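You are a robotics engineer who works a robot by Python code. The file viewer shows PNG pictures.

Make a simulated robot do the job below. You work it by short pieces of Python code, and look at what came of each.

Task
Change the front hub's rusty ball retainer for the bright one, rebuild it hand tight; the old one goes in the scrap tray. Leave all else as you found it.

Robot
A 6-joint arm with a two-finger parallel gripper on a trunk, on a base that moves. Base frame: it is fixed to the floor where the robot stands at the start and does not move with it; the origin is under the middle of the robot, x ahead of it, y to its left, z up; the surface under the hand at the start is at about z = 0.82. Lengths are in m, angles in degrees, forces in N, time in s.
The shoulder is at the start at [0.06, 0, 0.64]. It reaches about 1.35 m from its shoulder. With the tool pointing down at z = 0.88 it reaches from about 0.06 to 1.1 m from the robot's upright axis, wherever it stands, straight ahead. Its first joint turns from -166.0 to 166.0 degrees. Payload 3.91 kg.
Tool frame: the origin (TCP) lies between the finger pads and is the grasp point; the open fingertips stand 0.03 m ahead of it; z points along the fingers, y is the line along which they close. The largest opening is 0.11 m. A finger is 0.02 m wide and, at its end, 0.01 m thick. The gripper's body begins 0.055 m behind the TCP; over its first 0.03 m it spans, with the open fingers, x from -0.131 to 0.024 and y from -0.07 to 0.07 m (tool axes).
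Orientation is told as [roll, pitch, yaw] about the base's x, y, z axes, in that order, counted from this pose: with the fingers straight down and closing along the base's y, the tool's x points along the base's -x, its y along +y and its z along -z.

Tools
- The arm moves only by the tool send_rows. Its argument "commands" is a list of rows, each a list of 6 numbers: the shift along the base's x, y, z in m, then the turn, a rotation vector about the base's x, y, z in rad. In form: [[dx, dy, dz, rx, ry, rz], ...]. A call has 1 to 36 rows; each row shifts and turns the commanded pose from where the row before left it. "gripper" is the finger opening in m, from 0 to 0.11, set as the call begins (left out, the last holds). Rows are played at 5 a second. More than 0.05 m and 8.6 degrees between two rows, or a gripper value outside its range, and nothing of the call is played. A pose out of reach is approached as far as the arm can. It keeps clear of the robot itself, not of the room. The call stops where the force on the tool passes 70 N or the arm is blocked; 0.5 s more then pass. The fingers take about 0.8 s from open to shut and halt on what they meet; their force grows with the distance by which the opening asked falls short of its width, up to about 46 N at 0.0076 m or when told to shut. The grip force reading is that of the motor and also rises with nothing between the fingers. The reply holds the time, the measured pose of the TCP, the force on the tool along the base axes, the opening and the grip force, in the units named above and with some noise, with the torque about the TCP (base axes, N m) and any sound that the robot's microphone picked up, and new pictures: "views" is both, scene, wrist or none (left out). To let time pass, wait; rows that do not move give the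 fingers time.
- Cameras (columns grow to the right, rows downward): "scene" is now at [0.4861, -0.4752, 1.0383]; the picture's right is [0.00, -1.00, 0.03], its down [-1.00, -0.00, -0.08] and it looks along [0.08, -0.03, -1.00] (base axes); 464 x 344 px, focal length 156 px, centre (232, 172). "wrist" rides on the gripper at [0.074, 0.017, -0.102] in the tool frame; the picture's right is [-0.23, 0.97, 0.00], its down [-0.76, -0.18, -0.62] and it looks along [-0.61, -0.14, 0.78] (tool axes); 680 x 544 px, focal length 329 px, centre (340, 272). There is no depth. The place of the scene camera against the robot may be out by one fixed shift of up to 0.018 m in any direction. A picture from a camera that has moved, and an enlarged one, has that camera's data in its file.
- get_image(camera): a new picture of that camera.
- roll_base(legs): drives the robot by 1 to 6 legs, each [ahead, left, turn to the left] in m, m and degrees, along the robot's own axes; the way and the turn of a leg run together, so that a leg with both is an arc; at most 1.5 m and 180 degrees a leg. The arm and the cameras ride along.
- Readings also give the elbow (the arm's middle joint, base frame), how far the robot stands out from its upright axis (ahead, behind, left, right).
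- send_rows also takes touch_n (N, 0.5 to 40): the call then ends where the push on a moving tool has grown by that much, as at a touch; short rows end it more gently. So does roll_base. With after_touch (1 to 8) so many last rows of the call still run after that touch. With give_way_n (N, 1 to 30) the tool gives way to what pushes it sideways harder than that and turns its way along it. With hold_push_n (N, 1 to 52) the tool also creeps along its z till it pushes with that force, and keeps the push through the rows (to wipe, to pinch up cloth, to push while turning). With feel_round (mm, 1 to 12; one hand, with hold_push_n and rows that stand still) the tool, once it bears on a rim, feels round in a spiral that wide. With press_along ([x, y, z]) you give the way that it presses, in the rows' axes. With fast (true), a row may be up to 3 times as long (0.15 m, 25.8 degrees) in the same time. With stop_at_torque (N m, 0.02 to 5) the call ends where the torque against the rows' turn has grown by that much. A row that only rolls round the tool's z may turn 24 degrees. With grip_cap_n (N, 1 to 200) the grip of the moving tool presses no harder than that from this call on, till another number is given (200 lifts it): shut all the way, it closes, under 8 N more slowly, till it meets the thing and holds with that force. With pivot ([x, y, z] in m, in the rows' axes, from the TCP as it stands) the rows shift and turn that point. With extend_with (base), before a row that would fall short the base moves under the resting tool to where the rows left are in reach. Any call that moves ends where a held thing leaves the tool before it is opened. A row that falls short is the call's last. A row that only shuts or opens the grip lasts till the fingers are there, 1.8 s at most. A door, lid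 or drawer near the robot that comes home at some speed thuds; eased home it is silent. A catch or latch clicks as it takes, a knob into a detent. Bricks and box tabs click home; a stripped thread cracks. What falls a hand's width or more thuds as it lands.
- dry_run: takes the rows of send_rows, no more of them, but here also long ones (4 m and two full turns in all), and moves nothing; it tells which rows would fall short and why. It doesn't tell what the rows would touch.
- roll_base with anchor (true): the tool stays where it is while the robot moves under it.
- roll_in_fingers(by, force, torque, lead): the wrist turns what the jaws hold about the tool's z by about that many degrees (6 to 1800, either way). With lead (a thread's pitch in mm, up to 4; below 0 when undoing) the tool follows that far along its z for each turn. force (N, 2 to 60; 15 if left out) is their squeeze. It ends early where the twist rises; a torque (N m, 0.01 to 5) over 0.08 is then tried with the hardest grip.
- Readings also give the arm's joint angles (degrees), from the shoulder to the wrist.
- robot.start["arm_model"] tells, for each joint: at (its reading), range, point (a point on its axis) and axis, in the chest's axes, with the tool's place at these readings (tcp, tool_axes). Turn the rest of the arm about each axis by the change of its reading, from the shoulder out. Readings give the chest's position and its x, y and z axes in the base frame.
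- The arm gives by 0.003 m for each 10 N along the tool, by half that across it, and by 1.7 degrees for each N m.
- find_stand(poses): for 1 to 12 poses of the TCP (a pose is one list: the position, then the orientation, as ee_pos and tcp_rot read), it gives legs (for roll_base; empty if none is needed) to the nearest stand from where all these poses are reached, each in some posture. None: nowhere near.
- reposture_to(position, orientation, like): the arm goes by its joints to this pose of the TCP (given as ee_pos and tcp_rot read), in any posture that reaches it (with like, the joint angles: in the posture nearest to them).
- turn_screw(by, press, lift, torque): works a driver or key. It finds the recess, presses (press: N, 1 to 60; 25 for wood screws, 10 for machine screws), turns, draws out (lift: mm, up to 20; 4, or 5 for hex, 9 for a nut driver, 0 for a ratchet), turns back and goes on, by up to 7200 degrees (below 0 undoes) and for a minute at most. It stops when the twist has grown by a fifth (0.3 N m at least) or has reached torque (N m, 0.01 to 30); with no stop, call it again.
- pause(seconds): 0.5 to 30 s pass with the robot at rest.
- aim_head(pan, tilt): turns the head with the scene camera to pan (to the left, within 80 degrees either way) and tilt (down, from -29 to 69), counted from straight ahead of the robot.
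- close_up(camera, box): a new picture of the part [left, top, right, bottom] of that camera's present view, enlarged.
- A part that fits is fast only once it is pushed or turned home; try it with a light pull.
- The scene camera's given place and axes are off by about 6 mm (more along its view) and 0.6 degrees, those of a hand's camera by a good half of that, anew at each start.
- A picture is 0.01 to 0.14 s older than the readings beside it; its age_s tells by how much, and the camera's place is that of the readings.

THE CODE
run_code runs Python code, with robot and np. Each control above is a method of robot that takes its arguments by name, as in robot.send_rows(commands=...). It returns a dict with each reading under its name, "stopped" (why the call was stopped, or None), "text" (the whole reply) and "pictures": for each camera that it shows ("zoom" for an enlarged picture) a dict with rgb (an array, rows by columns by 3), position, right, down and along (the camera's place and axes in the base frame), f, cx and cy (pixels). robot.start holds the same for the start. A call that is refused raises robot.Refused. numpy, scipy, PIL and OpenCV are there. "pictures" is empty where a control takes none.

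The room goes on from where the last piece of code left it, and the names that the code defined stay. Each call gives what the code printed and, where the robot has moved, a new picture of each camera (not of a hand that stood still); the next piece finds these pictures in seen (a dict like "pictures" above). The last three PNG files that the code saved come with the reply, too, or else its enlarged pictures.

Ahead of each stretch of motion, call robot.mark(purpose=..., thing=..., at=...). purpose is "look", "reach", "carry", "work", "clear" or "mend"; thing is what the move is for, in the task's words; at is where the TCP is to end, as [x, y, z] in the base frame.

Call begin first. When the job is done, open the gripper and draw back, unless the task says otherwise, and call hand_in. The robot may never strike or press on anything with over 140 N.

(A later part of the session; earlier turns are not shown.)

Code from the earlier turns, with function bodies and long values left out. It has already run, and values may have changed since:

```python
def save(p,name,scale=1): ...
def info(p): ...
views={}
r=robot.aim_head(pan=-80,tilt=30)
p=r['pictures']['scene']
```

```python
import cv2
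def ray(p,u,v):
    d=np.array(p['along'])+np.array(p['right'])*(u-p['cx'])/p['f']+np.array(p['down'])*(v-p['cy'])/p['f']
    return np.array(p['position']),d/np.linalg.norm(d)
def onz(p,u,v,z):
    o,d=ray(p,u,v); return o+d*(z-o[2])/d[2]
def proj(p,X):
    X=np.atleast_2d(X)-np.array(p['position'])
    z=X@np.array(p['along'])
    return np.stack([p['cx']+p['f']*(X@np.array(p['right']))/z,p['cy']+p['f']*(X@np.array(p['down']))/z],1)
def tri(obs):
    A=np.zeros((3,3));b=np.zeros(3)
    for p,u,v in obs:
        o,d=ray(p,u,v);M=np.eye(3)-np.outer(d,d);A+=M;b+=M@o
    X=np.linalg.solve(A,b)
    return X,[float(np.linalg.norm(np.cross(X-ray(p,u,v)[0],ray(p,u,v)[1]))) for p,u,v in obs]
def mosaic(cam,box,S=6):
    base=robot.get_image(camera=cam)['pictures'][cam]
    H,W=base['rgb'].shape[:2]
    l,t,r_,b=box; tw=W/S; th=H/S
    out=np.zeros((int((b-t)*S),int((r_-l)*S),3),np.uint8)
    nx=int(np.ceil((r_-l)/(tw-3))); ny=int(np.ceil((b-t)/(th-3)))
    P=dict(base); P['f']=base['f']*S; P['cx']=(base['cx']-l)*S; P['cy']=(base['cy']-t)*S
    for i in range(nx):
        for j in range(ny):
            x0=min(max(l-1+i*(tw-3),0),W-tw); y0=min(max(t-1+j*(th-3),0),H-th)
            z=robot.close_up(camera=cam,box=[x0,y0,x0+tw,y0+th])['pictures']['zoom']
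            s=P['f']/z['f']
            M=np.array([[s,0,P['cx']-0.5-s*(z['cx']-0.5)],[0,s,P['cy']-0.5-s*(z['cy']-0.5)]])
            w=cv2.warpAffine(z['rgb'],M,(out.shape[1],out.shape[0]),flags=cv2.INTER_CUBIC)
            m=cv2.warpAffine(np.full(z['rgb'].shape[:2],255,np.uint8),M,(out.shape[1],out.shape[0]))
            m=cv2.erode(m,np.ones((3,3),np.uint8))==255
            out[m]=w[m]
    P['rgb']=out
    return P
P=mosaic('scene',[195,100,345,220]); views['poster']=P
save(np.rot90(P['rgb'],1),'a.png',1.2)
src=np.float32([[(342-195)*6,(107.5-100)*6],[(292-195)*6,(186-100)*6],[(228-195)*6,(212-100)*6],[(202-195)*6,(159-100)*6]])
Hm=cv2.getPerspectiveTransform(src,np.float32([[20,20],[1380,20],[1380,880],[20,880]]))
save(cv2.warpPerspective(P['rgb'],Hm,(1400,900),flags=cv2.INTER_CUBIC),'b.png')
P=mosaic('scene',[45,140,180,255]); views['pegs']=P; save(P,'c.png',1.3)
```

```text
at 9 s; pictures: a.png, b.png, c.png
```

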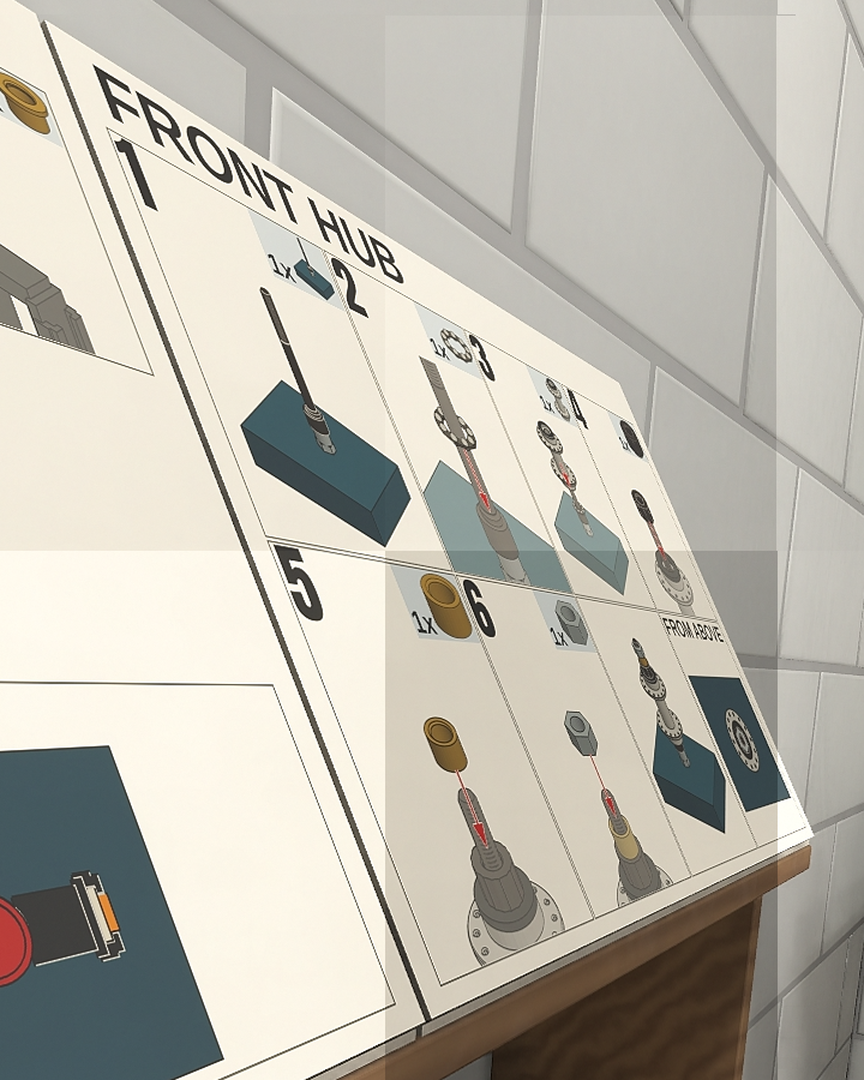

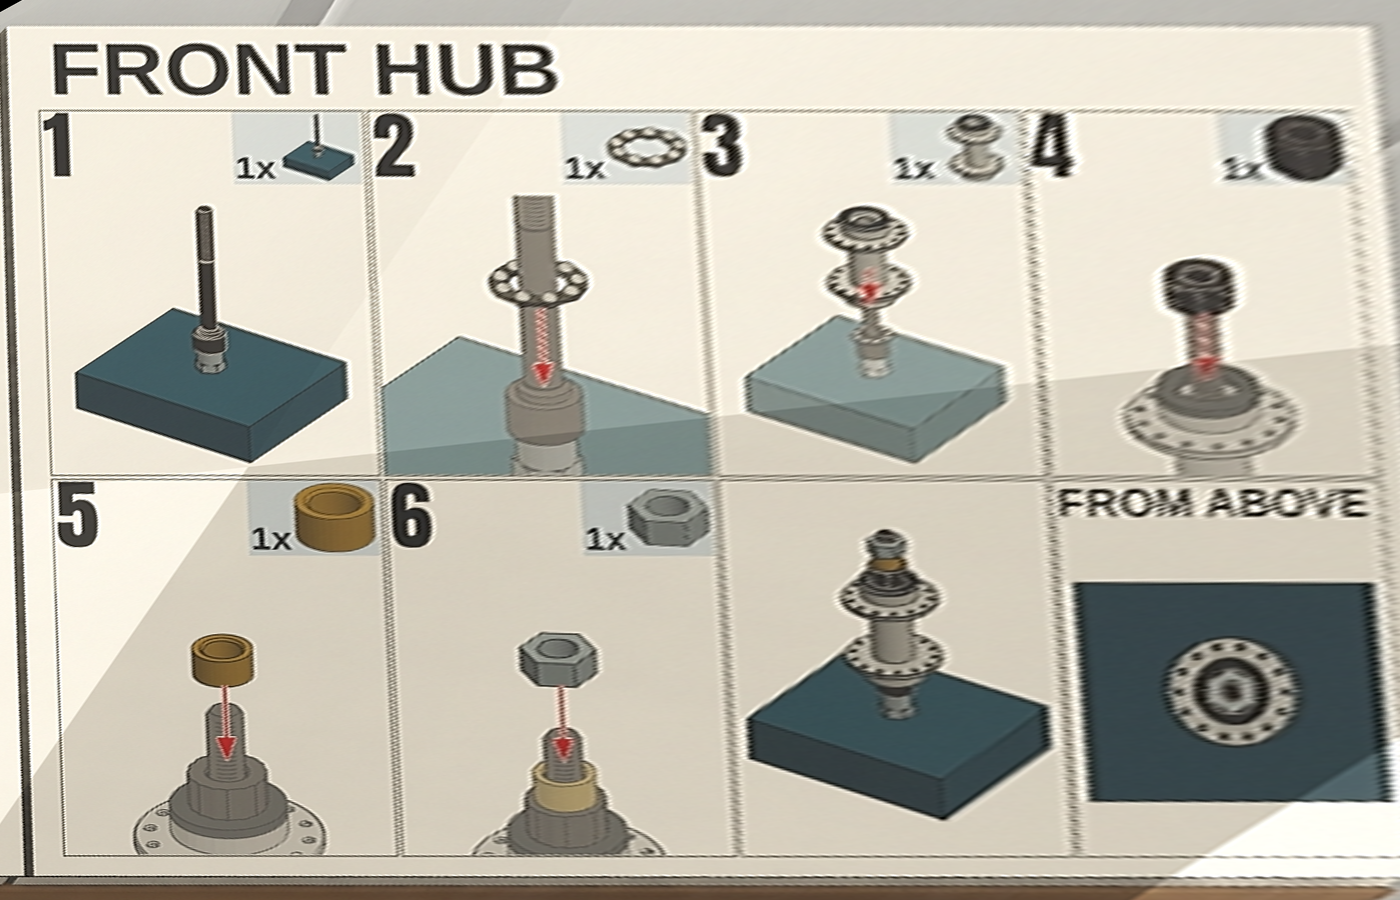

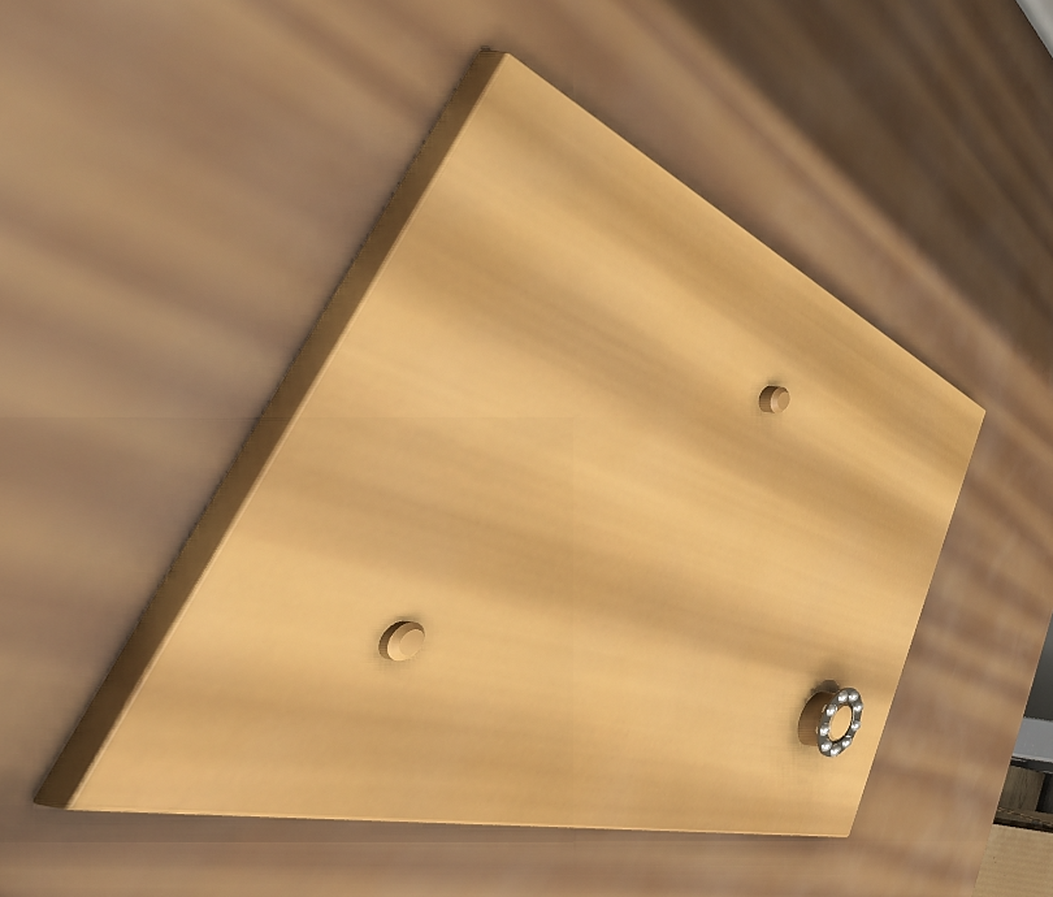

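```python
np.set_printoptions(precision=4,suppress=True)
S0=robot.start['pictures']['scene']; W0=robot.start['pictures']['wrist']; LF=views['LF']
for n,obs in dict(ret=[(S0,184.4,113),(W0,407.7,299.5),(LF,346.5,211)],nut=[(S0,206.8,147),(W0,379.5,276),(LF,395,250)],washer=[(S0,171.3,173.5),(W0,415,247.3),(LF,355.5,288.3)],
   corner=[(S0,212,275),(W0,347,135)],corner2=[(S0,285,224),(W0,269.5,216)],corner3=[(S0,149.5,20),(LF,284,142)],foot=[(S0,245.5,104),(LF,423,183)]).items():
    print(n,*tri(obs))
X,_=tri([(S0,184.4,113),(W0,407.7,299.5),(LF,346.5,211)])
print('ret1 diam',(452-334)/2/(344/150)/155.5*((X-S0['position'])@S0['along']))
pg=views['pegs']; rz=views['RBz']
for n,obs in dict(ret=[(pg,840/1.3,721/1.3),(rz,342.7,262.5)],peg1=[(pg,409/1.3,640/1.3),(rz,274,193.5)],peg2=[(pg,781/1.3,399/1.3),(rz,361.5,163.5),(views['R'],262.5,325.5)],c1=[(pg,510/1.3,55/1.3),(rz,342,33.5),(views['R'],248,267.5)],c2=[(pg,70/1.3,808/1.3),(rz,214.5,203.5)],c3=[(pg,849/1.3,836/1.3),(rz,332,294)],c4=[(pg,986/1.3,411/1.3),(rz,404,189.5)]).items():
    print(n,*tri(obs), onz(*obs[0],0.83))
print('ret2 diam', np.linalg.norm(onz(pg,849/1.3,686/1.3,0.842)-onz(pg,831/1.3,757/1.3,0.842)))
z=views['LFz2']
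for n,(u,v) in dict(blockbot=(500,660),blockbot2=(713,466),benchcorner=(290,541)).items(): print(n,onz(z,u/2,v/2,0.82))
for zz in (0.84,0.85,0.86):
    print(zz,[onz(z,u/2,v/2,zz) for u,v in [(461,624),(681,414),(530,289),(357,465),(487,450)]])
for n,(u,v) in dict(a=(238,352),b=(425,478),c=(312,631),d=(78,548)).items(): print('tray',n,onz(rz,u/2,v/2,0.85))
```

```text
ret [ 0.5777 -0.4273  0.8364] [0.00908028512391521, 0.009482317575196242, 0.0007875373681624461]
nut [ 0.5344 -0.4557  0.8329] [0.007840371545747345, 0.007538726342459704, 0.00039229964137797507]
washer [ 0.499  -0.4129  0.841 ] [0.007370436235590381, 0.008638883581683191, 0.001440263623975913]
corner [ 0.3739 -0.4612  0.8343] [0.004411679459563814, 0.004411679459563734]
corner2 [ 0.4336 -0.556   0.8262] [0.0024495760899615345, 0.0024495760899619244]
corner3 [ 0.7086 -0.3711  0.8434] [0.0013159776798062658, 0.0013159776798061852]
foot [ 0.597  -0.5009  0.8352] [0.0009463001572873513, 0.0009463001572872442]
ret1 diam 0.03427217463096944
ret [ 0.0447 -0.8355  0.8535] [0.0014921593324955643, 0.0014921593324954113] [ 0.0107 -0.8573  0.83  ]
peg1 [ 0.1899 -0.7391  0.8448] [0.0013156077740315436, 0.0013156077740316325] [ 0.1764 -0.7473  0.83  ]
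peg2 [ 0.1704 -0.8642  0.8484] [0.0019786910847094676, 0.002876284677579878, 0.0035539815585362276] [ 0.1525 -0.8817  0.83  ]
c1 [ 0.3056 -0.8271  0.84  ] [0.0017097282016479967, 0.0016165941177530454, 0.0019412648227104493] [ 0.3001 -0.8349  0.83  ]
c2 [ 0.2101 -0.6787  0.8447] [0.0010233245423429786, 0.0010233245423429647] [ 0.1982 -0.6836  0.83  ]
c3 [-0.0124 -0.8274  0.8467] [0.0018304922517451583, 0.0018304922517452093] [-0.0408 -0.842   0.83  ]
c4 [ 0.0768 -0.9787  0.8391] [0.0019040253846977443, 0.001904025384697788] [ 0.0634 -0.992   0.83  ]
ret2 diam 0.0256790092976448
blockbot [ 0.7413 -0.2522  0.82  ]
blockbot2 [ 0.7884 -0.3447  0.82  ]
benchcorner [ 0.8651 -0.1254  0.82  ]
0.84 [array([ 0.7478, -0.2482,  0.84  ]), array([ 0.7978, -0.3425,  0.84  ]), array([ 0.9129, -0.284 ,  0.84  ]), array([ 0.8644, -0.188 ,  0.84  ]), array([ 0.83  , -0.2606,  0.84  ])]
0.85 [array([ 0.7386, -0.2555,  0.85  ]), array([ 0.7864, -0.3458,  0.85  ]), array([ 0.8966, -0.2898,  0.85  ]), array([ 0.8503, -0.1979,  0.85  ]), array([ 0.8173, -0.2674,  0.85  ])]
0.86 [array([ 0.7293, -0.2628,  0.86  ]), array([ 0.775 , -0.3492,  0.86  ]), array([ 0.8804, -0.2956,  0.86  ]), array([ 0.8361, -0.2077,  0.86  ]), array([ 0.8046, -0.2742,  0.86  ])]
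tray a [ 0.2667 -0.6151  0.85  ]
tray b [ 0.1845 -0.6685  0.85  ]
tray c [ 0.1424 -0.6083  0.85  ]
tray d [ 0.2272 -0.5548  0.85  ]
at 9 s; pictures: none, as the robot has not moved
```

```python
from scipy.optimize import least_squares
from scipy.spatial.transform import Rotation as Rot
pts=dict(ret=[(S0,184.4,113),(W0,407.7,299.5),(LF,346.5,211)],nut=[(S0,206.8,147),(W0,379.5,276),(LF,395,250)],washer=[(S0,171.3,173.5),(W0,415,247.3),(LF,355.5,288.3)],
   corner=[(S0,212,275),(W0,347,135)],corner2=[(S0,285,224),(W0,269.5,216),(views['R'],66,236)],crank=[(S0,142.8,132.5),(W0,447.5,281.5),(LF,309.5,238.8)],race=[(S0,231,184),(W0,346,253.5)])
def sh(p,s):
    if p is W0: return p
    q=dict(p); q['position']=p['position']+s; return q
def res(s):
    out=[]
    for n,obs in pts.items():
        X,e=tri([(sh(p,s),u,v) for p,u,v in obs])
        for p,u,v in obs:
            o,d=ray(sh(p,s),u,v); out+=list(np.cross(X-o,d))
    return np.r_[out,s*0.03]
f=least_squares(res,np.zeros(3)); s0=f.x; print(s0)
for n,obs in pts.items(): print(n,*tri([(sh(p,s0),u,v) for p,u,v in obs]))
z=sh(views['LFz2'],s0)
for zb in (0.815,0.82,0.825):
  B=onz(z,250,330,zb); o,d=ray(z,461/2,624/2); t=np.linalg.norm((B-o)[:2])/np.linalg.norm(d[:2]); zt=(o+t*d)[2]
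  C=np.mean([onz(z,u/2,v/2,zt) for u,v in [(461,624),(681,414),(530,289),(357,465)]],0)
  z1=sh(views['LFz'],s0); o,d=ray(z1,330/2.5,160/2.5); t=np.linalg.norm((C-o)[:2])/np.linalg.norm(d[:2]); print(zb,C,o+t*d)
r=robot.close_up(camera='wrist',box=[140,210,253,301]); save(r['pictures']['zoom'],'a.png'); views['fL']=r['pictures']['zoom']
r=robot.close_up(camera='wrist',box=[440,160,553,251]); save(r['pictures']['zoom'],'b.png'); views['fR']=r['pictures']['zoom']
```

```text
[-0.0067 -0.0101 -0.0148]
ret [ 0.5663 -0.4357  0.8419] [0.0018309626523858613, 0.0005427821695936175, 0.0016837004445434548]
nut [ 0.526  -0.4623  0.8391] [0.001722760362155224, 0.00030989823081671694, 0.0015793694297792733]
washer [ 0.4938 -0.4217  0.8426] [0.0013576046092572428, 0.0003335154721009969, 0.0014478002251404956]
corner [ 0.3741 -0.4669  0.8305] [0.0011429831191025735, 0.0011429831191025713]
corner2 [ 0.4313 -0.5563  0.8319] [0.0007802614111706201, 0.00031474334436276544, 0.0007128158331657903]
crank [ 0.5386 -0.3927  0.8525] [0.0014957452625907683, 0.00019518057399145396, 0.0013286566583054008]
race [ 0.4804 -0.4902  0.8498] [0.000350966192113457, 0.0003509661921134415]
0.815 [ 0.8045 -0.2858  0.8404] [ 0.8046 -0.2861  0.9696]
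0.82 [ 0.7988 -0.2888  0.8449] [ 0.7989 -0.289   0.9715]
0.825 [ 0.7931 -0.2917  0.8494] [ 0.7932 -0.292   0.9733]
at 9 s; pictures: a.png, b.png
```

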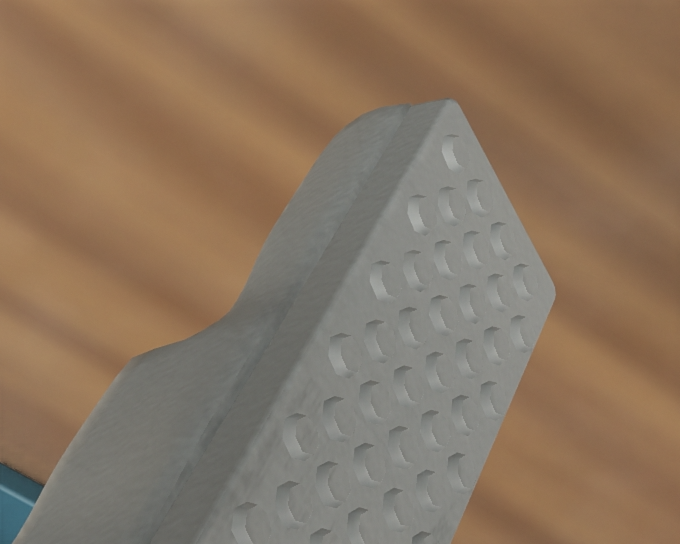

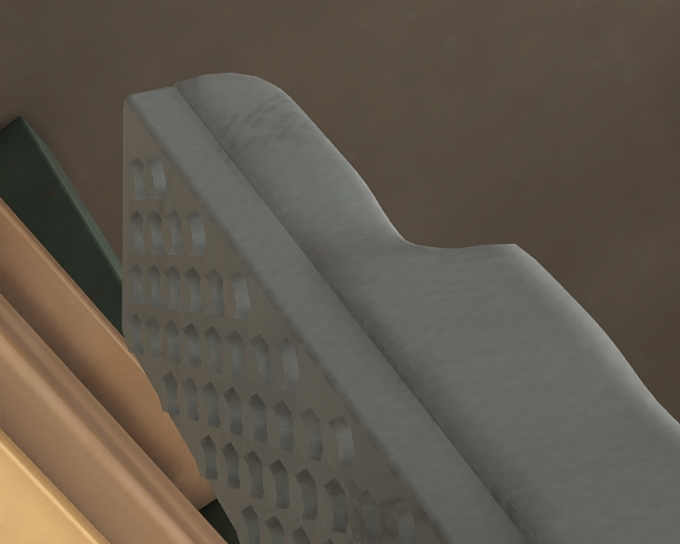

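```python
nrm=np.array([0.538,-0.842,0])
for n,obs in dict(low=[(views['R'],363,332),(views['RB'],336,126),(views['P'],194,341),(views['P2'],202,159)],top=[(views['P'],344,261),(views['P2'],342,106.5)]).items():
    X,e=tri([(sh(p,s0),u,v) for p,u,v in obs]); print(n,X,e,X@nrm)
print('hub',np.array([0.8,-0.289,0])@nrm)
R0=np.diag([-1.,1,-1])
def Rof(rpy): return Rot.from_euler('xyz',rpy,degrees=True).as_matrix()@R0
def rpyof(R): return Rot.from_matrix(R@R0).as_euler('xyz',degrees=True)
st=robot.start; Rt=Rof(st['tcp_rot']); pt=np.array(st['ee_pos'])
print('cam in tool',Rt.T@(W0['position']-pt))
for y,k in((-0.055,'fL'),(0.055,'fR')):
    print(k,proj(views[k],[pt+Rt@np.array([x,y,0.03]) for x in (0.01,-0.01)]))
last=dict(st)
CMD={'p':np.array([0.3671,-0.4708,1.0200]),'R':Rof([0.1,0,-0.1])}
def brief(r):
    keep=[l for l in r['text'].split('\n') if not l.startswith(('elbow','robot x','stands out','chest'))]
    print(' | '.join(keep), '| stopped:',r['stopped'])
def rows_to(wps,step=0.035,rstep=7.5,p=None,R=None):
    p=CMD['p'].copy() if p is None else np.array(p); R=CMD['R'].copy() if R is None else R
    rows=[]
    for w in wps:
        q=np.array(w[0],float); Q=R if w[1] is None else (Rof(w[1]) if np.shape(w[1])==(3,) else w[1])
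        s=w[2] if len(w)>2 else step
        rv=Rot.from_matrix(Q@R.T).as_rotvec()
        n=int(max(1,np.ceil(np.linalg.norm(q-p)/s-1e-6),np.ceil(np.degrees(np.linalg.norm(rv))/rstep)))
        rows+=[list((q-p)/n)+list(rv/n)]*n; p=q;R=Q
    return [[float(x) for x in r] for r in rows],p,R
def sync(r):
    CMD['p']=np.array(r['ee_pos']); CMD['R']=Rof(r['tcp_rot'])
def go(wps,step=0.035,rstep=7.5,still=0,**kw):
    global last
    rows,p,R=rows_to(wps,step,rstep); rows+=[[0.]*6]*still
    r=robot.send_rows(commands=rows,**kw); last=r
    if r['stopped']: sync(r)
    else: CMD['p']=p;CMD['R']=R
    brief(r); return r
rows,_,_=rows_to([([0.46,-0.42,1.07],[0,0,8]),([0.795,-0.288,1.07],[0,0,33])])
print(len(rows),robot.dry_run(commands=rows)['text'])
```

```text
low [ 0.2923 -0.8313  1.0169] [0.004283436539521742, 0.0056116204636608, 0.000841984890162679, 0.002211393791605568] 0.8572247119731622
top [ 0.3673 -0.9634  1.2761] [0.0019484663176958811, 0.0019484663176957428] 1.00882109702859
hub 0.6737380000000001
cam in tool [ 0.0745  0.0173 -0.1008]
fL [[469.3871 124.5636]
 [577.7468 326.6707]]
fR [[144.3464 112.1986]
 [143.9608 360.6108]]
15 every row is in reach
at 9 s; pictures: scene, wrist
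```

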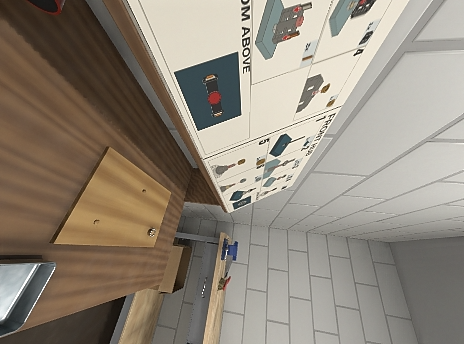

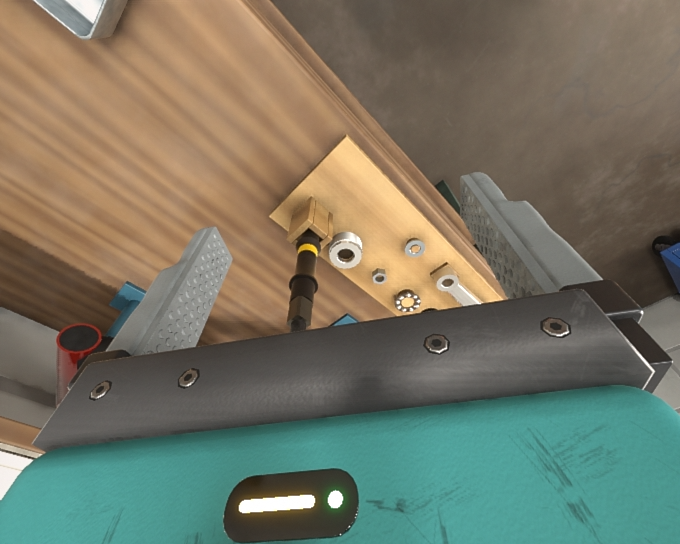

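```python
robot.mark(purpose='reach',thing="front hub's locknut",at=[0.797,-0.288,1.05])
r=robot.aim_head(pan=0,tilt=15); views['D0']=r['pictures']['scene']; print(info(views['D0'])); save(views['D0'],'a.png',2)
r=go([([0.46,-0.42,1.065],[0,0,8]),([0.76,-0.295,1.065],[0,0,41]),([0.797,-0.288,1.05],[0,0,45])],gripper=0.04,views='both')
A1=r
for c in r['pictures']: print(info(r['pictures'][c]))
```

```text
{'position': [0.4463, -0.4714, 1.0327], 'right': [-0.0001, -1.0, -0.0034], 'down': [-0.9654, -0.0008, 0.2609], 'along': [-0.2609, 0.0033, -0.9654], 'f': 155.5, 'cx': 232.0, 'cy': 172.0, 'age_s': 0.04, 'rgb': (344, 464, 3)}
clock: 15.1 | ee_pos: [0.7953, -0.2866, 1.0497] | tcp_rot: [0.3, 0.2, 45.0] | contact_force: [-0.3, -0.2, 0.2] | moment: [-0.01, 0.01, -0.01] | finger_gap: 0.0397 | gripper_force: 0.1 | joint angles: [21.4, 19.5, 0.0, 67.3, 0.0, 93.1, -66.3] | joints allow a turn about the tool's z of: [230.0, -100.0] | head pan, tilt: [0.1, 15.0] | stopped: None
{'position': [0.8521, -0.2312, 1.0642], 'right': [0.7067, -0.7075, -0.0044], 'down': [-0.6823, -0.6831, 0.2606], 'along': [-0.1873, -0.1812, -0.9654], 'f': 155.5, 'cx': 232.0, 'cy': 172.0, 'age_s': 0.038, 'rgb': (344, 464, 3)}
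{'position': [0.731, -0.326, 1.1529], 'right': [-0.5272, 0.8497, 0.002], 'down': [0.6663, 0.4119, 0.6216], 'along': [0.5273, 0.3291, -0.7834], 'f': 329.2, 'cx': 340.0, 'cy': 272.0, 'age_s': 0.031, 'rgb': (544, 680, 3)}
at 15 s; pictures: scene, wrist, a.png
```

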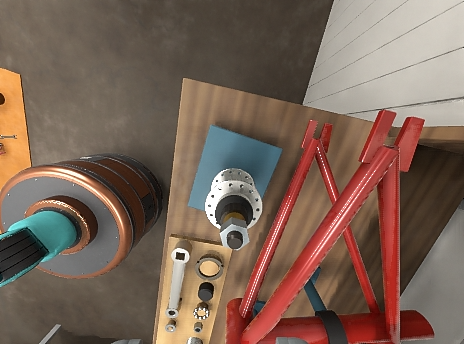

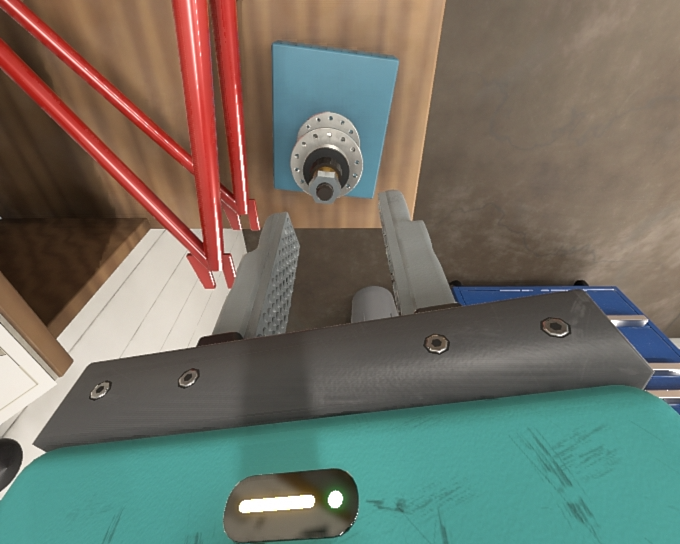

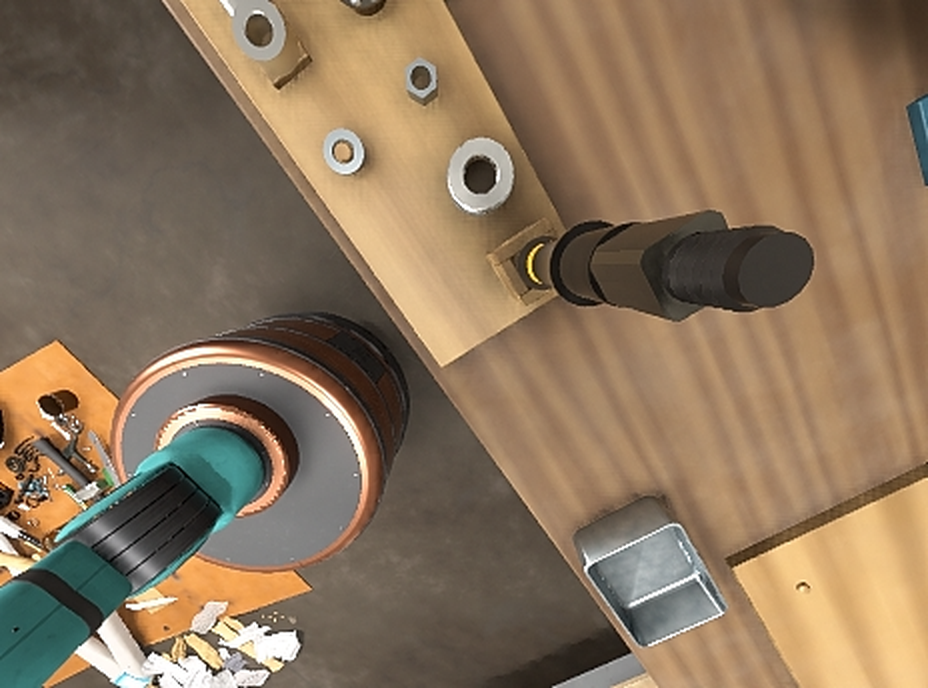

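```python
def zoom(cam,u,v,S=6,name=None,scale=None):
    W,H=(680,544) if cam=='wrist' else (464,344)
    w,h=W/S,H/S; l=min(max(u-w/2,0),W-w); t=min(max(v-h/2,0),H-h)
    p=robot.close_up(camera=cam,box=[l,t,l+w,t+h])['pictures']['zoom']
    p['cam']=cam; p['tp']=np.array(last['ee_pos']); p['tR']=Rof(last['tcp_rot']); p['gap']=last['finger_gap']
    if name: save(p,name,scale or (1.5 if cam=='wrist' else 2))
    return p
views['A1w']=zoom('wrist',333,195,4,'a.png',2)
views['A1s']=zoom('scene',235,228,6,'b.png',2)
views['A1f']=mosaic('scene',[30,310,330,344],4); save(views['A1f'],'c.png')
print(info({k:v for k,v in views['A1w'].items() if k!='cam'}))
```

```text
{'position': [0.731, -0.326, 1.1529], 'right': [-0.5272, 0.8497, 0.002], 'down': [0.6663, 0.4119, 0.6216], 'along': [0.5273, 0.3291, -0.7834], 'f': 1316.8, 'cx': 368.0, 'cy': 580.0, 'age_s': 0.031, 'rgb': (544, 680, 3), 'tp': [0.7953, -0.2866, 1.0497], 'tR': [[-0.7071, -0.7071, -0.0062], [-0.7071, 0.7071, 0.0012], [0.0035, 0.0052, -1.0]], 'gap': 0.0397}
at 15 s; pictures: a.png, b.png, c.png
```

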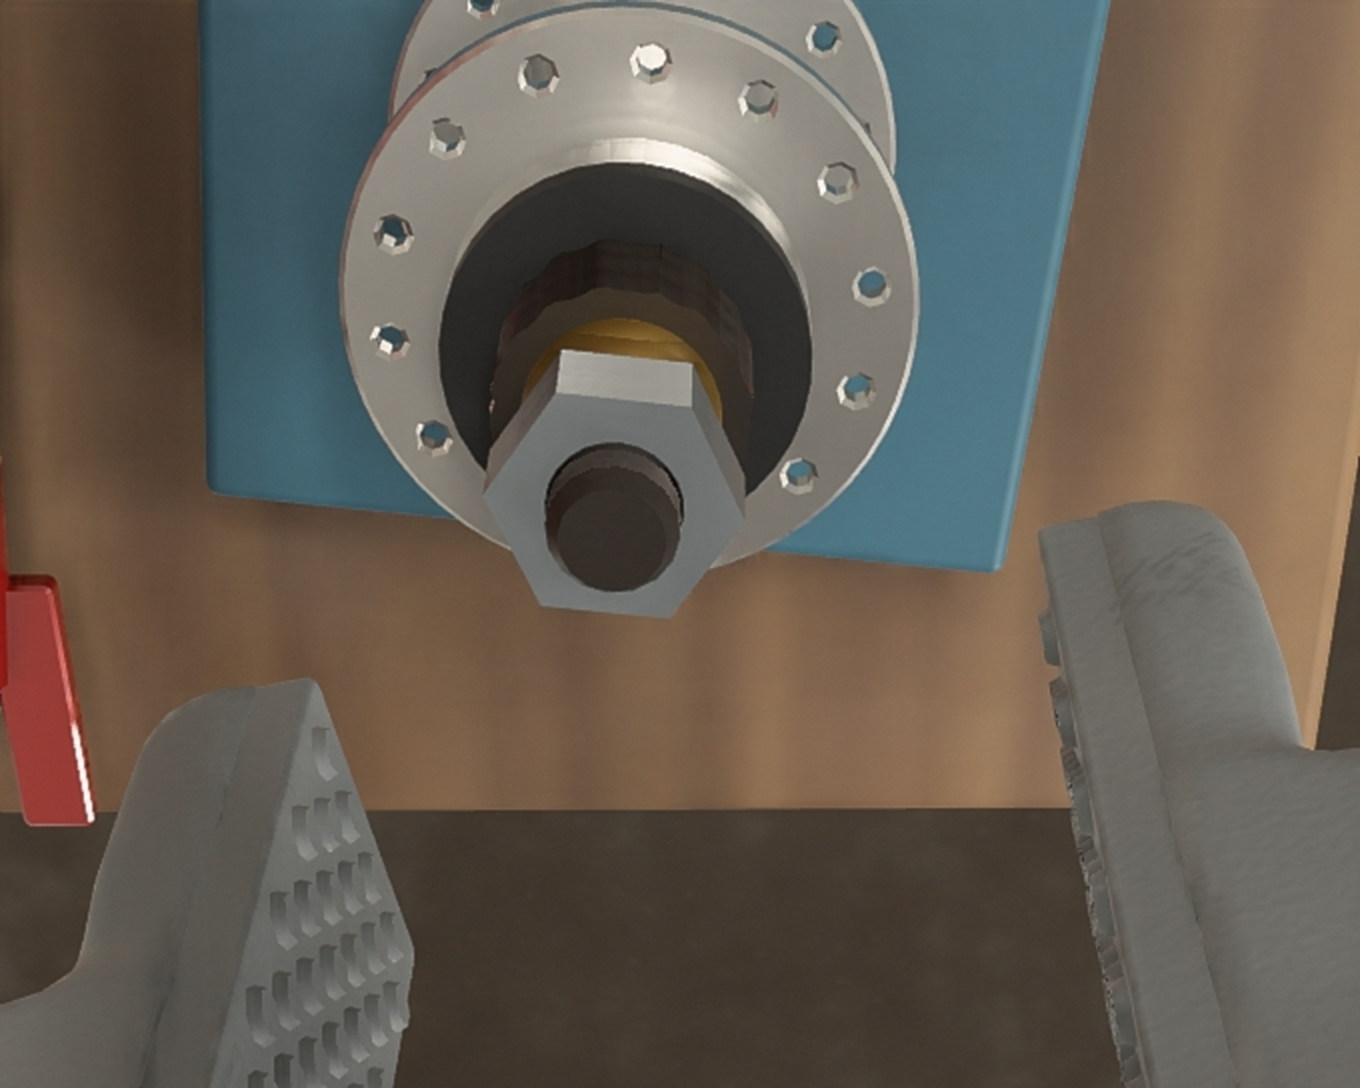

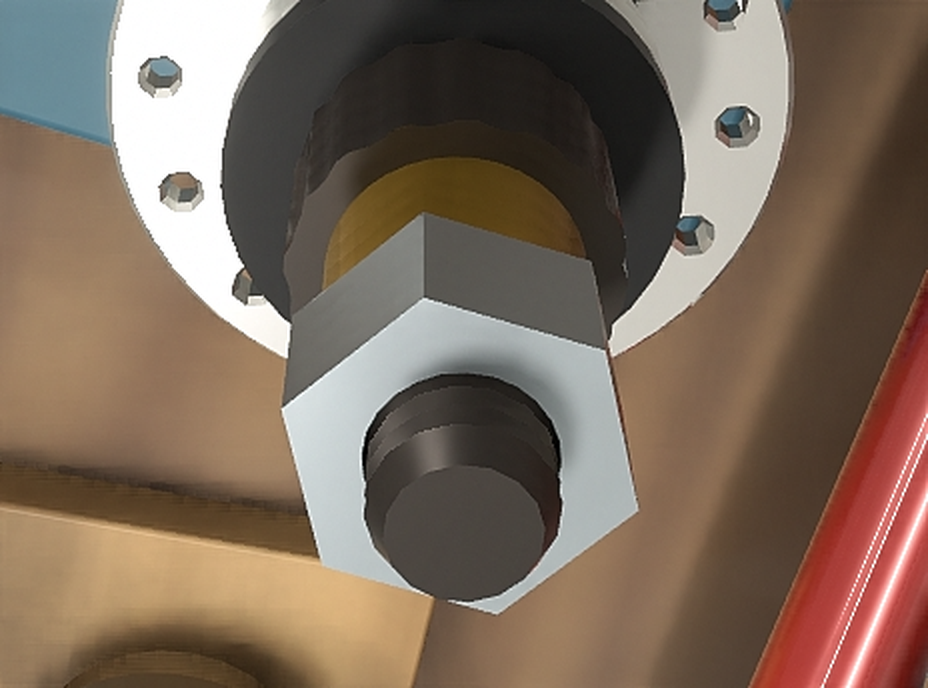

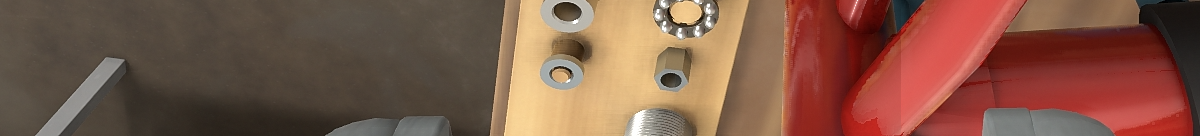

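```python
def axes(p): return np.stack([p['right'],p['down'],p['along']],1)
def orth(M):
    U,_,V=np.linalg.svd(M); return U@V
Cw=orth(Rof(st['tcp_rot']).T@axes(W0)+Rof(A1['tcp_rot']).T@axes(A1['pictures']['wrist'])); cw=np.array([0.074,0.0175,-0.102])
def hand(w):
    R=orth(axes(w))@Cw.T; return w['position']-R@cw,R
H0=hand(W0); H0b=(H0[0]-[0,0,0.0003],H0[1]); H1=hand(views['A1w'])
def tag(p,cam,H): p['cam']=cam;p['H']=H; return p
tag(W0,'wrist',H0);tag(S0,'scene',H0)
for k in ('R','RB','RBz','LF','LFz','LFz2','P','P2','pegs','D0'): tag(views[k],'scene',H0b)
for k in ('fL','fR'): tag(views[k],'wrist',hand(views[k]))
tag(views['A1w'],'wrist',H1);tag(views['A1s'],'scene',H1);tag(views['A1f'],'scene',H1)
W1=tag(robot.get_image(camera='wrist')['pictures']['wrist'],'wrist',H1); S1=tag(robot.get_image(camera='scene')['pictures']['scene'],'scene',H1)
def zoom(cam,u,v,S=6,name=None,scale=None):
    W,H=(680,544) if cam=='wrist' else (464,344)
    w,h=W/S,H/S; l=min(max(u-w/2,0),W-w); t=min(max(v-h/2,0),H-h)
    p=robot.close_up(camera=cam,box=[l,t,l+w,t+h])['pictures']['zoom']
    tag(p,cam,hand(p if cam=='wrist' else robot.get_image(camera='wrist')['pictures']['wrist']))
    if name: save(p,name,scale or 2)
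    return p
views['A1wb']=zoom('wrist',335,118,3,'a.png',1.5)
views['A1sb']=zoom('scene',235,180,2.7,'b.png',2)
print(H0,H1)
```

```text
(array([ 0.3664, -0.4707,  1.0187]), array([[-1.    ,  0.0007, -0.0018],
       [ 0.0007,  1.    ,  0.0038],
       [ 0.0018,  0.0038, -1.    ]])) (array([ 0.7954, -0.286 ,  1.0507]), array([[-0.7078, -0.7064, -0.0034],
       [-0.7064,  0.7078,  0.0011],
       [ 0.0016,  0.0032, -1.    ]]))
at 15 s; pictures: a.png, b.png
```

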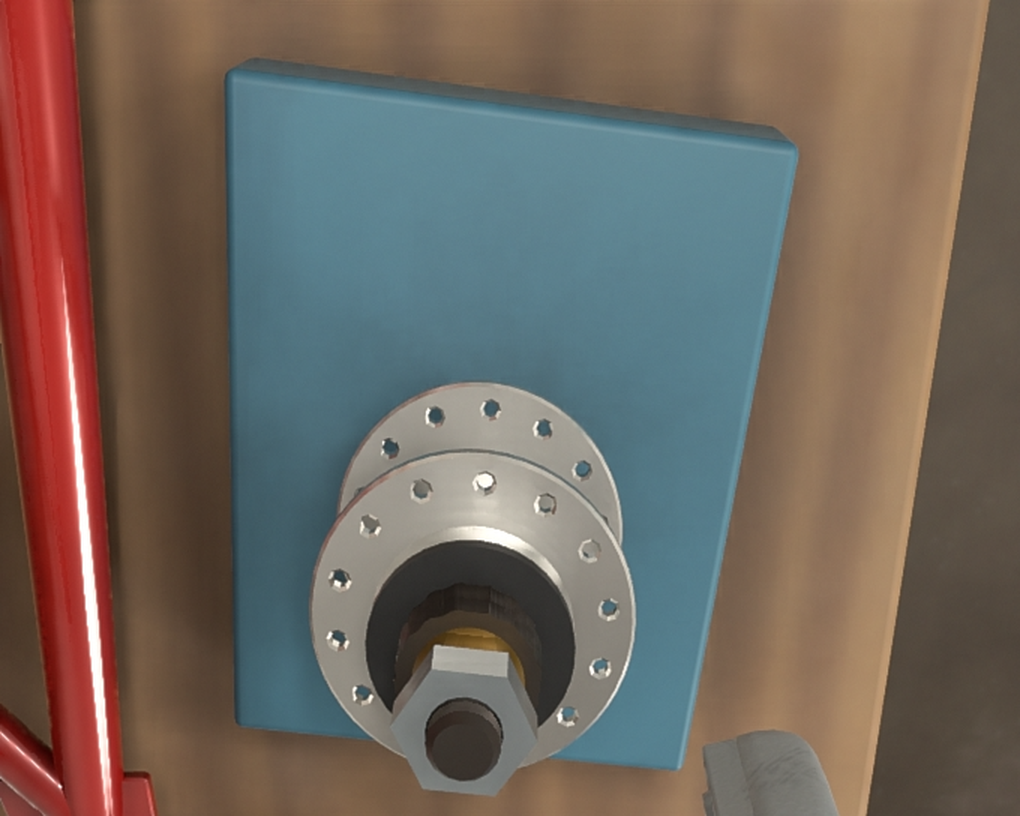

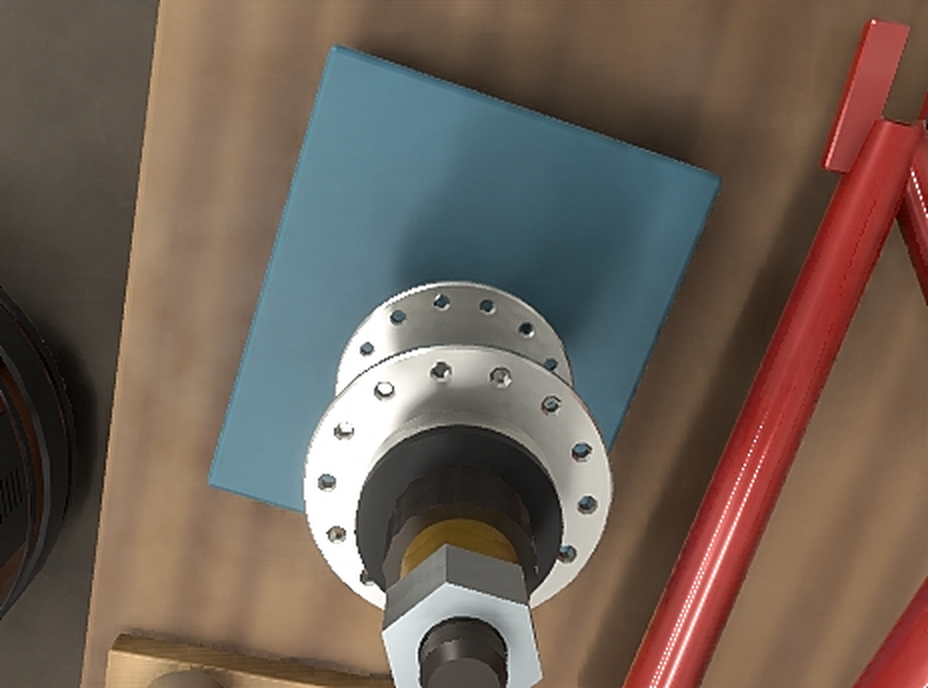

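```python
V=views
def O(k,u,v,s=1): return (V[k] if isinstance(k,str) else k,u/s,v/s)
PT={
 'n116':[O('A1w',746,522,2),O('A1s',282,408,2),O('LFz',304,243,2.5)],
 'n56':[O('A1w',670,618,2),O('A1s',425,298,2)],
 'n-4':[O('A1w',541,604,2),O('A1s',607,351,2)],
 'n-64':[O('A1w',483,492,2),O('A1s',638,510,2),O('LFz',398,138,2.5)],
 'n-124':[O('A1w',557,392,2),O('A1s',498,614,2),O('LFz',388,184,2.5)],
 'n176':[O('A1w',692,405,2),O('A1s',322,565,2),O('LFz',352,236,2.5)],
 'axtop':[O('A1w',612,540,2),O('A1s',465,533,2),O('LFz',326,158,2.5)],
 'b1':[O('A1wb',799,150,1.5),O('A1sb',208,483,2),O('LFz2',461,624,2)],
 'b2':[O('A1wb',225,72,1.5),O('LFz2',681,414,2)],
 'b3':[O('A1wb',235,726,1.5),O('A1sb',721,176,2),O('LFz2',530,288,2)],
 'b4':[O('A1wb',683,771,1.5),O('A1sb',332,44,2),O('LFz2',356,465,2)],
 'b1lo':[O('A1wb',775,126,1.5),O('LFz2',500,660,2)],
 'b2lo':[O('A1wb',252,57,1.5),O('LFz2',714,466,2)],
 'benchc':[O(W1,414,228),O(S1,183,78),O('LFz2',290,541,2)],
 'ret':[O(S0,184.4,113),O(W0,407.7,299.5),O('LF',346.5,211),O('A1f',686,14)],
 'nut':[O(S0,206.8,147),O(W0,379.5,276.5),O('LF',395,250),O('A1f',673,79),O('D0',421,76,2)],
 'washer':[O(S0,171.3,173.5),O(W0,413.8,248.3),O('LF',355.5,288.3),O('A1f',561,73),O('D0',344,152,2)],
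 'corner':[O(S0,212,275),O(W0,347,135),O('D0',442,367,2)],
 'corner2':[O(S0,285,224),O(W0,269.5,216),O('R',66,236)],
 'crank':[O(S0,142.8,132.5),O(W0,447.5,281.5),O('LF',309.5,238.8),O('A1f',567,11),O('D0',258,28,2)],
 'race':[O(S0,231,184),O(W0,346,253.5),O('D0',480,174,2)],
}
sc=680/260*1.5
for n,(u,v) in dict(ret=(619,612),nut=(509,517),washer=(648,401),corner2=(76,273),crank=(775,537),race=(376,428)).items():
    PT[n][1]=(W0,380+(u-510)/sc,250+(v-408)/sc)
# finger corners: (obs, sign x, y)
FG=[(O('fL',456,97),1,-0.055),(O('fL',557,294),-1,-0.055),(O('fR',124,96),1,0.055),(O('fR',124,335),-1,0.055),
    (O('A1w',316,677,2),1,-0.01985),(O('A1w',415,952,2),-1,-0.01985),(O('A1w',1039,528,2),1,0.01985),
    (O('A1f',452,116),-1,0.01985),(O('A1f',983,108),-1,-0.01985)]
def fix(p,x=None):
    x=CAL if x is None else x
    A=orth(axes(p)); R=p['H'][1]; q=dict(p)
    if p['cam']=='wrist':
        q['position']=p['position']+R@x[0:3]; A=A@Rot.from_rotvec(x[3:6]).as_matrix()
    else:
        q['position']=p['position']+R@x[6:9]+A@x[9:12]; A=A@Rot.from_rotvec(x[12:15]).as_matrix()
    q['right'],q['down'],q['along']=A.T; return q
def T(obs,x=None): return tri([(fix(p,x),u,v) for p,u,v in obs])
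def resid(x,vb=False):
    out=[]
    for n,obs in PT.items():
        X,e=T(obs,x)
        if vb: print(n,X,np.round(np.array(e)*1e3,2))
        for p,u,v in obs:
            o,d=ray(fix(p,x),u,v); dist=np.linalg.norm(X-o); out+=list(np.cross(X-o,d)/(0.0002+dist*0.7/p['f']))
    for (p,u,v),sx,y in FG:
        X=p['H'][0]+p['H'][1]@np.array([sx*x[15],y+np.sign(y)*x[16],0.03]); o,d=ray(fix(p,x),u,v); out+=list(np.cross(X-o,d)/0.0003)
        if vb: print('f',np.round(np.linalg.norm(np.cross(X-o,d))*1e3,2),end=' ')
    return np.r_[out,x[0:3]/0.004,x[3:6]/0.006,x[6:9]/0.012,x[9:12]/0.006,x[12:15]/0.01,(x[15]-0.01)/0.001,x[16]/0.0005]
x0=np.zeros(17);x0[15]=0.01
f=least_squares(resid,x0,x_scale=0.001,loss='soft_l1'); CAL=f.x; print(CAL,f.cost); resid(CAL,True);
```

```text
[ 0.0008  0.0013 -0.0015 -0.0041  0.0036 -0.0068  0.0025 -0.0061  0.0051
 -0.0004  0.0003  0.0039 -0.0003  0.0161  0.0181  0.0098  0.0009] 41.84351012991227
n116 [ 0.8026 -0.2784  0.9688] [0.32 0.27 0.28]
n56 [ 0.8126 -0.2792  0.9682] [0.03 0.03]
n-4 [ 0.817  -0.2884  0.9682] [0.18 0.18]
n-64 [ 0.8112 -0.2965  0.9687] [0.22 0.38 0.41]
n-124 [ 0.8012 -0.2956  0.9687] [0.22 0.35 0.55]
n176 [ 0.7969 -0.2871  0.9681] [0.34 0.38 0.57]
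axtop [ 0.8069 -0.2877  0.9741] [0.08 0.06 0.12]
b1 [ 0.7319 -0.2686  0.8446] [0.36 0.16 0.21]
b2 [ 0.775  -0.3585  0.8464] [0.44 0.44]
b3 [ 0.8852 -0.3063  0.8434] [0.53 1.2  0.9 ]
b4 [ 0.8407 -0.2152  0.8435] [0.7  0.62 0.29]
b1lo [ 0.7308 -0.2694  0.82  ] [0.75 0.75]
b2lo [ 0.7743 -0.3583  0.8193] [0.27 0.27]
benchc [ 0.8578 -0.1424  0.812 ] [2.62 1.26 1.37]
ret [ 0.5735 -0.433   0.8399] [0.8  0.78 1.58 0.96]
nut [ 0.5315 -0.46    0.8372] [0.55 0.81 2.06 1.47 0.61]
washer [ 0.4984 -0.4172  0.8379] [0.73 1.81 2.18 1.19 0.43]
corner [ 0.3751 -0.4645  0.8303] [0.65 0.12 0.58]
corner2 [ 0.4344 -0.557   0.8291] [1.72 0.22 1.74]
crank [ 0.5464 -0.3869  0.8468] [0.8  2.03 2.1  1.17 0.06]
race [ 0.4845 -0.4888  0.8494] [0.53 0.6  0.2 ]
f 0.12 f 0.2 f 0.14 f 0.07 f 0.16 f 0.14 f 0.06 f 1.36 f 0.25
at 15 s; pictures: none, as the robot has not moved
```

```python
AX=np.array([0.8069,-0.2877])
def circ(c,r,z,n=200):
    a=np.linspace(0,2*np.pi,n); return np.stack([c[0]+r*np.cos(a),c[1]+r*np.sin(a),np.full(n,z)],1)
def fitcirc(obs,c=None,z=None,r=None,init=(0.8069,-0.2877,0.01,0.94)):
    def un(x): return (x[:2] if c is None else c),(x[2] if r is None else r),(x[3] if z is None else z)
    def f(x):
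        cc,rr,zz=un(x)
        return np.r_[[np.linalg.norm(onz(fix(p),u,v,zz)[:2]-cc)-rr for p,u,v in obs],(x-init)*1e-5]*1e3
    s=least_squares(f,np.array(init,float),x_scale=0.001); cc,rr,zz=un(s.x)
    return np.array(cc),round(2*rr,4),round(zz,4),np.round(s.fun[:len(obs)],2)
def OO(k,s,l): return [O(k,u,v,s) for u,v in l]
print('nut bottom',fitcirc(OO('LFz',2.5,[(344,288),(381,279),(424,234),(438,184)])+OO('A1s',2,[(424,212),(591,261),(291,313)])+OO('A1w',2,[(561,349),(692,362)]),c=AX))
print('spacer bottom',fitcirc(OO('LFz',2.5,[(408,329),(440,315),(465,282),(475,252)])+OO('A1s',2,[(455,157),(350,200),(560,207)])+OO('A1w',2,[(622,318),(548,352),(695,352)]),c=AX))
print('cone top',fitcirc(OO('LFz',2.5,[(385,335),(397,346),(440,323),(476,275),(484,232)])+OO('A1s',2,[(470,120),(330,160),(283,268)])+OO('A1w',2,[(620,287),(535,320),(715,325)]),c=AX))
print('cone/cap',fitcirc(OO('LFz',2.5,[(452,397),(497,371),(527,330),(535,300)])+OO('A1s',2,[(470,41),(350,72)])+OO('A1w',2,[(620,240)]),c=AX))
print('cap top',fitcirc(OO('LFz',2.5,[(412,400),(432,425),(500,397),(550,330),(560,280)])+OO('A1s',2,[(223,180),(685,180)])+OO('A1w',2,[(440,350),(812,350)]),c=AX))
print('cap bottom',fitcirc(OO('LFz',2.5,[(445,440),(510,412),(562,345),(575,295)])+OO('A1w',2,[(625,163)])+OO('A1sb',2,[(460,425)]),c=AX))
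print('collar/flange',fitcirc(OO('LFz',2.5,[(475,467),(535,440),(585,378),(599,328)])+OO('A1w',2,[(625,139)]),c=AX))
print('flange top',fitcirc(OO('LFz',2.5,[(420,490),(460,529),(560,480),(635,390),(665,310),(625,266)])+OO('A1w',2,[(342,290),(917,290),(630,10)])+OO('A1sb',2,[(305,480),(611,480),(460,349)]),c=AX))
print('lo flange top',fitcirc(OO('LFz',2.5,[(583,650),(635,696),(730,652),(795,570),(813,500),(775,455)])+OO('A1wb',1.5,[(480,384),(345,490),(615,480)])+OO('A1sb',2,[(455,284),(340,365),(568,360)]),c=AX))
print('lo shell end',fitcirc(OO('LFz',2.5,[(710,698),(770,660),(805,615),(812,585)]),c=AX,r=0.0165))
print('lo cone bottom',fitcirc(OO('LFz',2.5,[(752,709),(785,695),(810,668),(818,640)]),c=AX))
for n,obs in dict(updrop=[O(W1,206,288),O(S1,422,118)],updrop2=[O(W1,233,281),O(S1,381,110)],lodrop=[O(W1,260,230),O(S1,310,120)],upjoint=[O(W1,212,268),O(S1,392,148)]).items(): print(n,*T(obs))
```

```text
nut bottom (array([ 0.8069, -0.2877]), np.float64(0.0208), np.float64(0.9612), array([ 0.02, -0.04, -0.03, -0.9 ,  0.69,  0.37,  0.22, -0.21, -0.12]))
spacer bottom (array([ 0.8069, -0.2877]), np.float64(0.0165), np.float64(0.9516), array([-0.1 ,  0.51, -0.44, -0.7 ,  0.65,  0.56,  0.29, -0.12, -0.48,
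       -0.18]))
cone top (array([ 0.8069, -0.2877]), np.float64(0.0218), np.float64(0.9518), array([ 0.12,  0.48,  0.33, -0.72, -0.85,  0.69,  0.85, -0.05, -0.22,
       -0.54, -0.09]))
cone/cap (array([ 0.8069, -0.2877]), np.float64(0.0222), np.float64(0.9412), array([ 0.09,  0.4 , -0.23, -0.9 ,  0.64,  0.48, -0.48]))
cap top (array([ 0.8069, -0.2877]), np.float64(0.0315), np.float64(0.9404), array([ 0.58, -0.14,  0.94, -0.26, -1.25, -0.16,  0.61, -0.26, -0.07]))
cap bottom (array([ 0.8069, -0.2877]), np.float64(0.0316), np.float64(0.9375), array([ 0.07,  0.47, -0.43, -0.82, -0.25,  0.95]))
collar/flange (array([ 0.8069, -0.2877]), np.float64(0.0305), np.float64(0.9315), array([ 0.35,  0.35, -0.33, -0.63,  0.26]))
flange top (array([ 0.8069, -0.2877]), np.float64(0.0506), np.float64(0.929), array([ 0.34, -0.15, -0.06, -0.11,  0.27, -0.46, -0.37, -0.26, -0.32,
       -0.27,  0.7 ,  0.7 ]))
lo flange top (array([ 0.8069, -0.2877]), np.float64(0.0506), np.float64(0.8876), array([ 0.26,  0.06,  0.2 , -0.28, -0.55, -0.58, -0.41, -0.79,  0.13,
        1.02, -0.38,  1.32]))
lo shell end (array([ 0.8069, -0.2877]), 0.033, np.float64(0.8752), array([ 0.33, -0.29,  0.27, -0.29]))
lo cone bottom (array([ 0.8069, -0.2877]), np.float64(0.6227), np.float64(1.0693), array([-0.,  0.,  0., -0.]))
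updrop [ 0.946  -0.3232  0.9479] [0.001856404723920296, 0.0018564047239202606]
updrop2 [ 0.938  -0.306   0.9361] [0.0020621584742811904, 0.0020621584742813617]
lodrop [ 0.9302 -0.3001  0.8551] [0.0011532955360628592, 0.001153295536063107]
upjoint [ 0.9217 -0.3261  0.9484] [0.0015899409303978531, 0.001589940930397988]
at 15 s; pictures: none, as the robot has not moved
```

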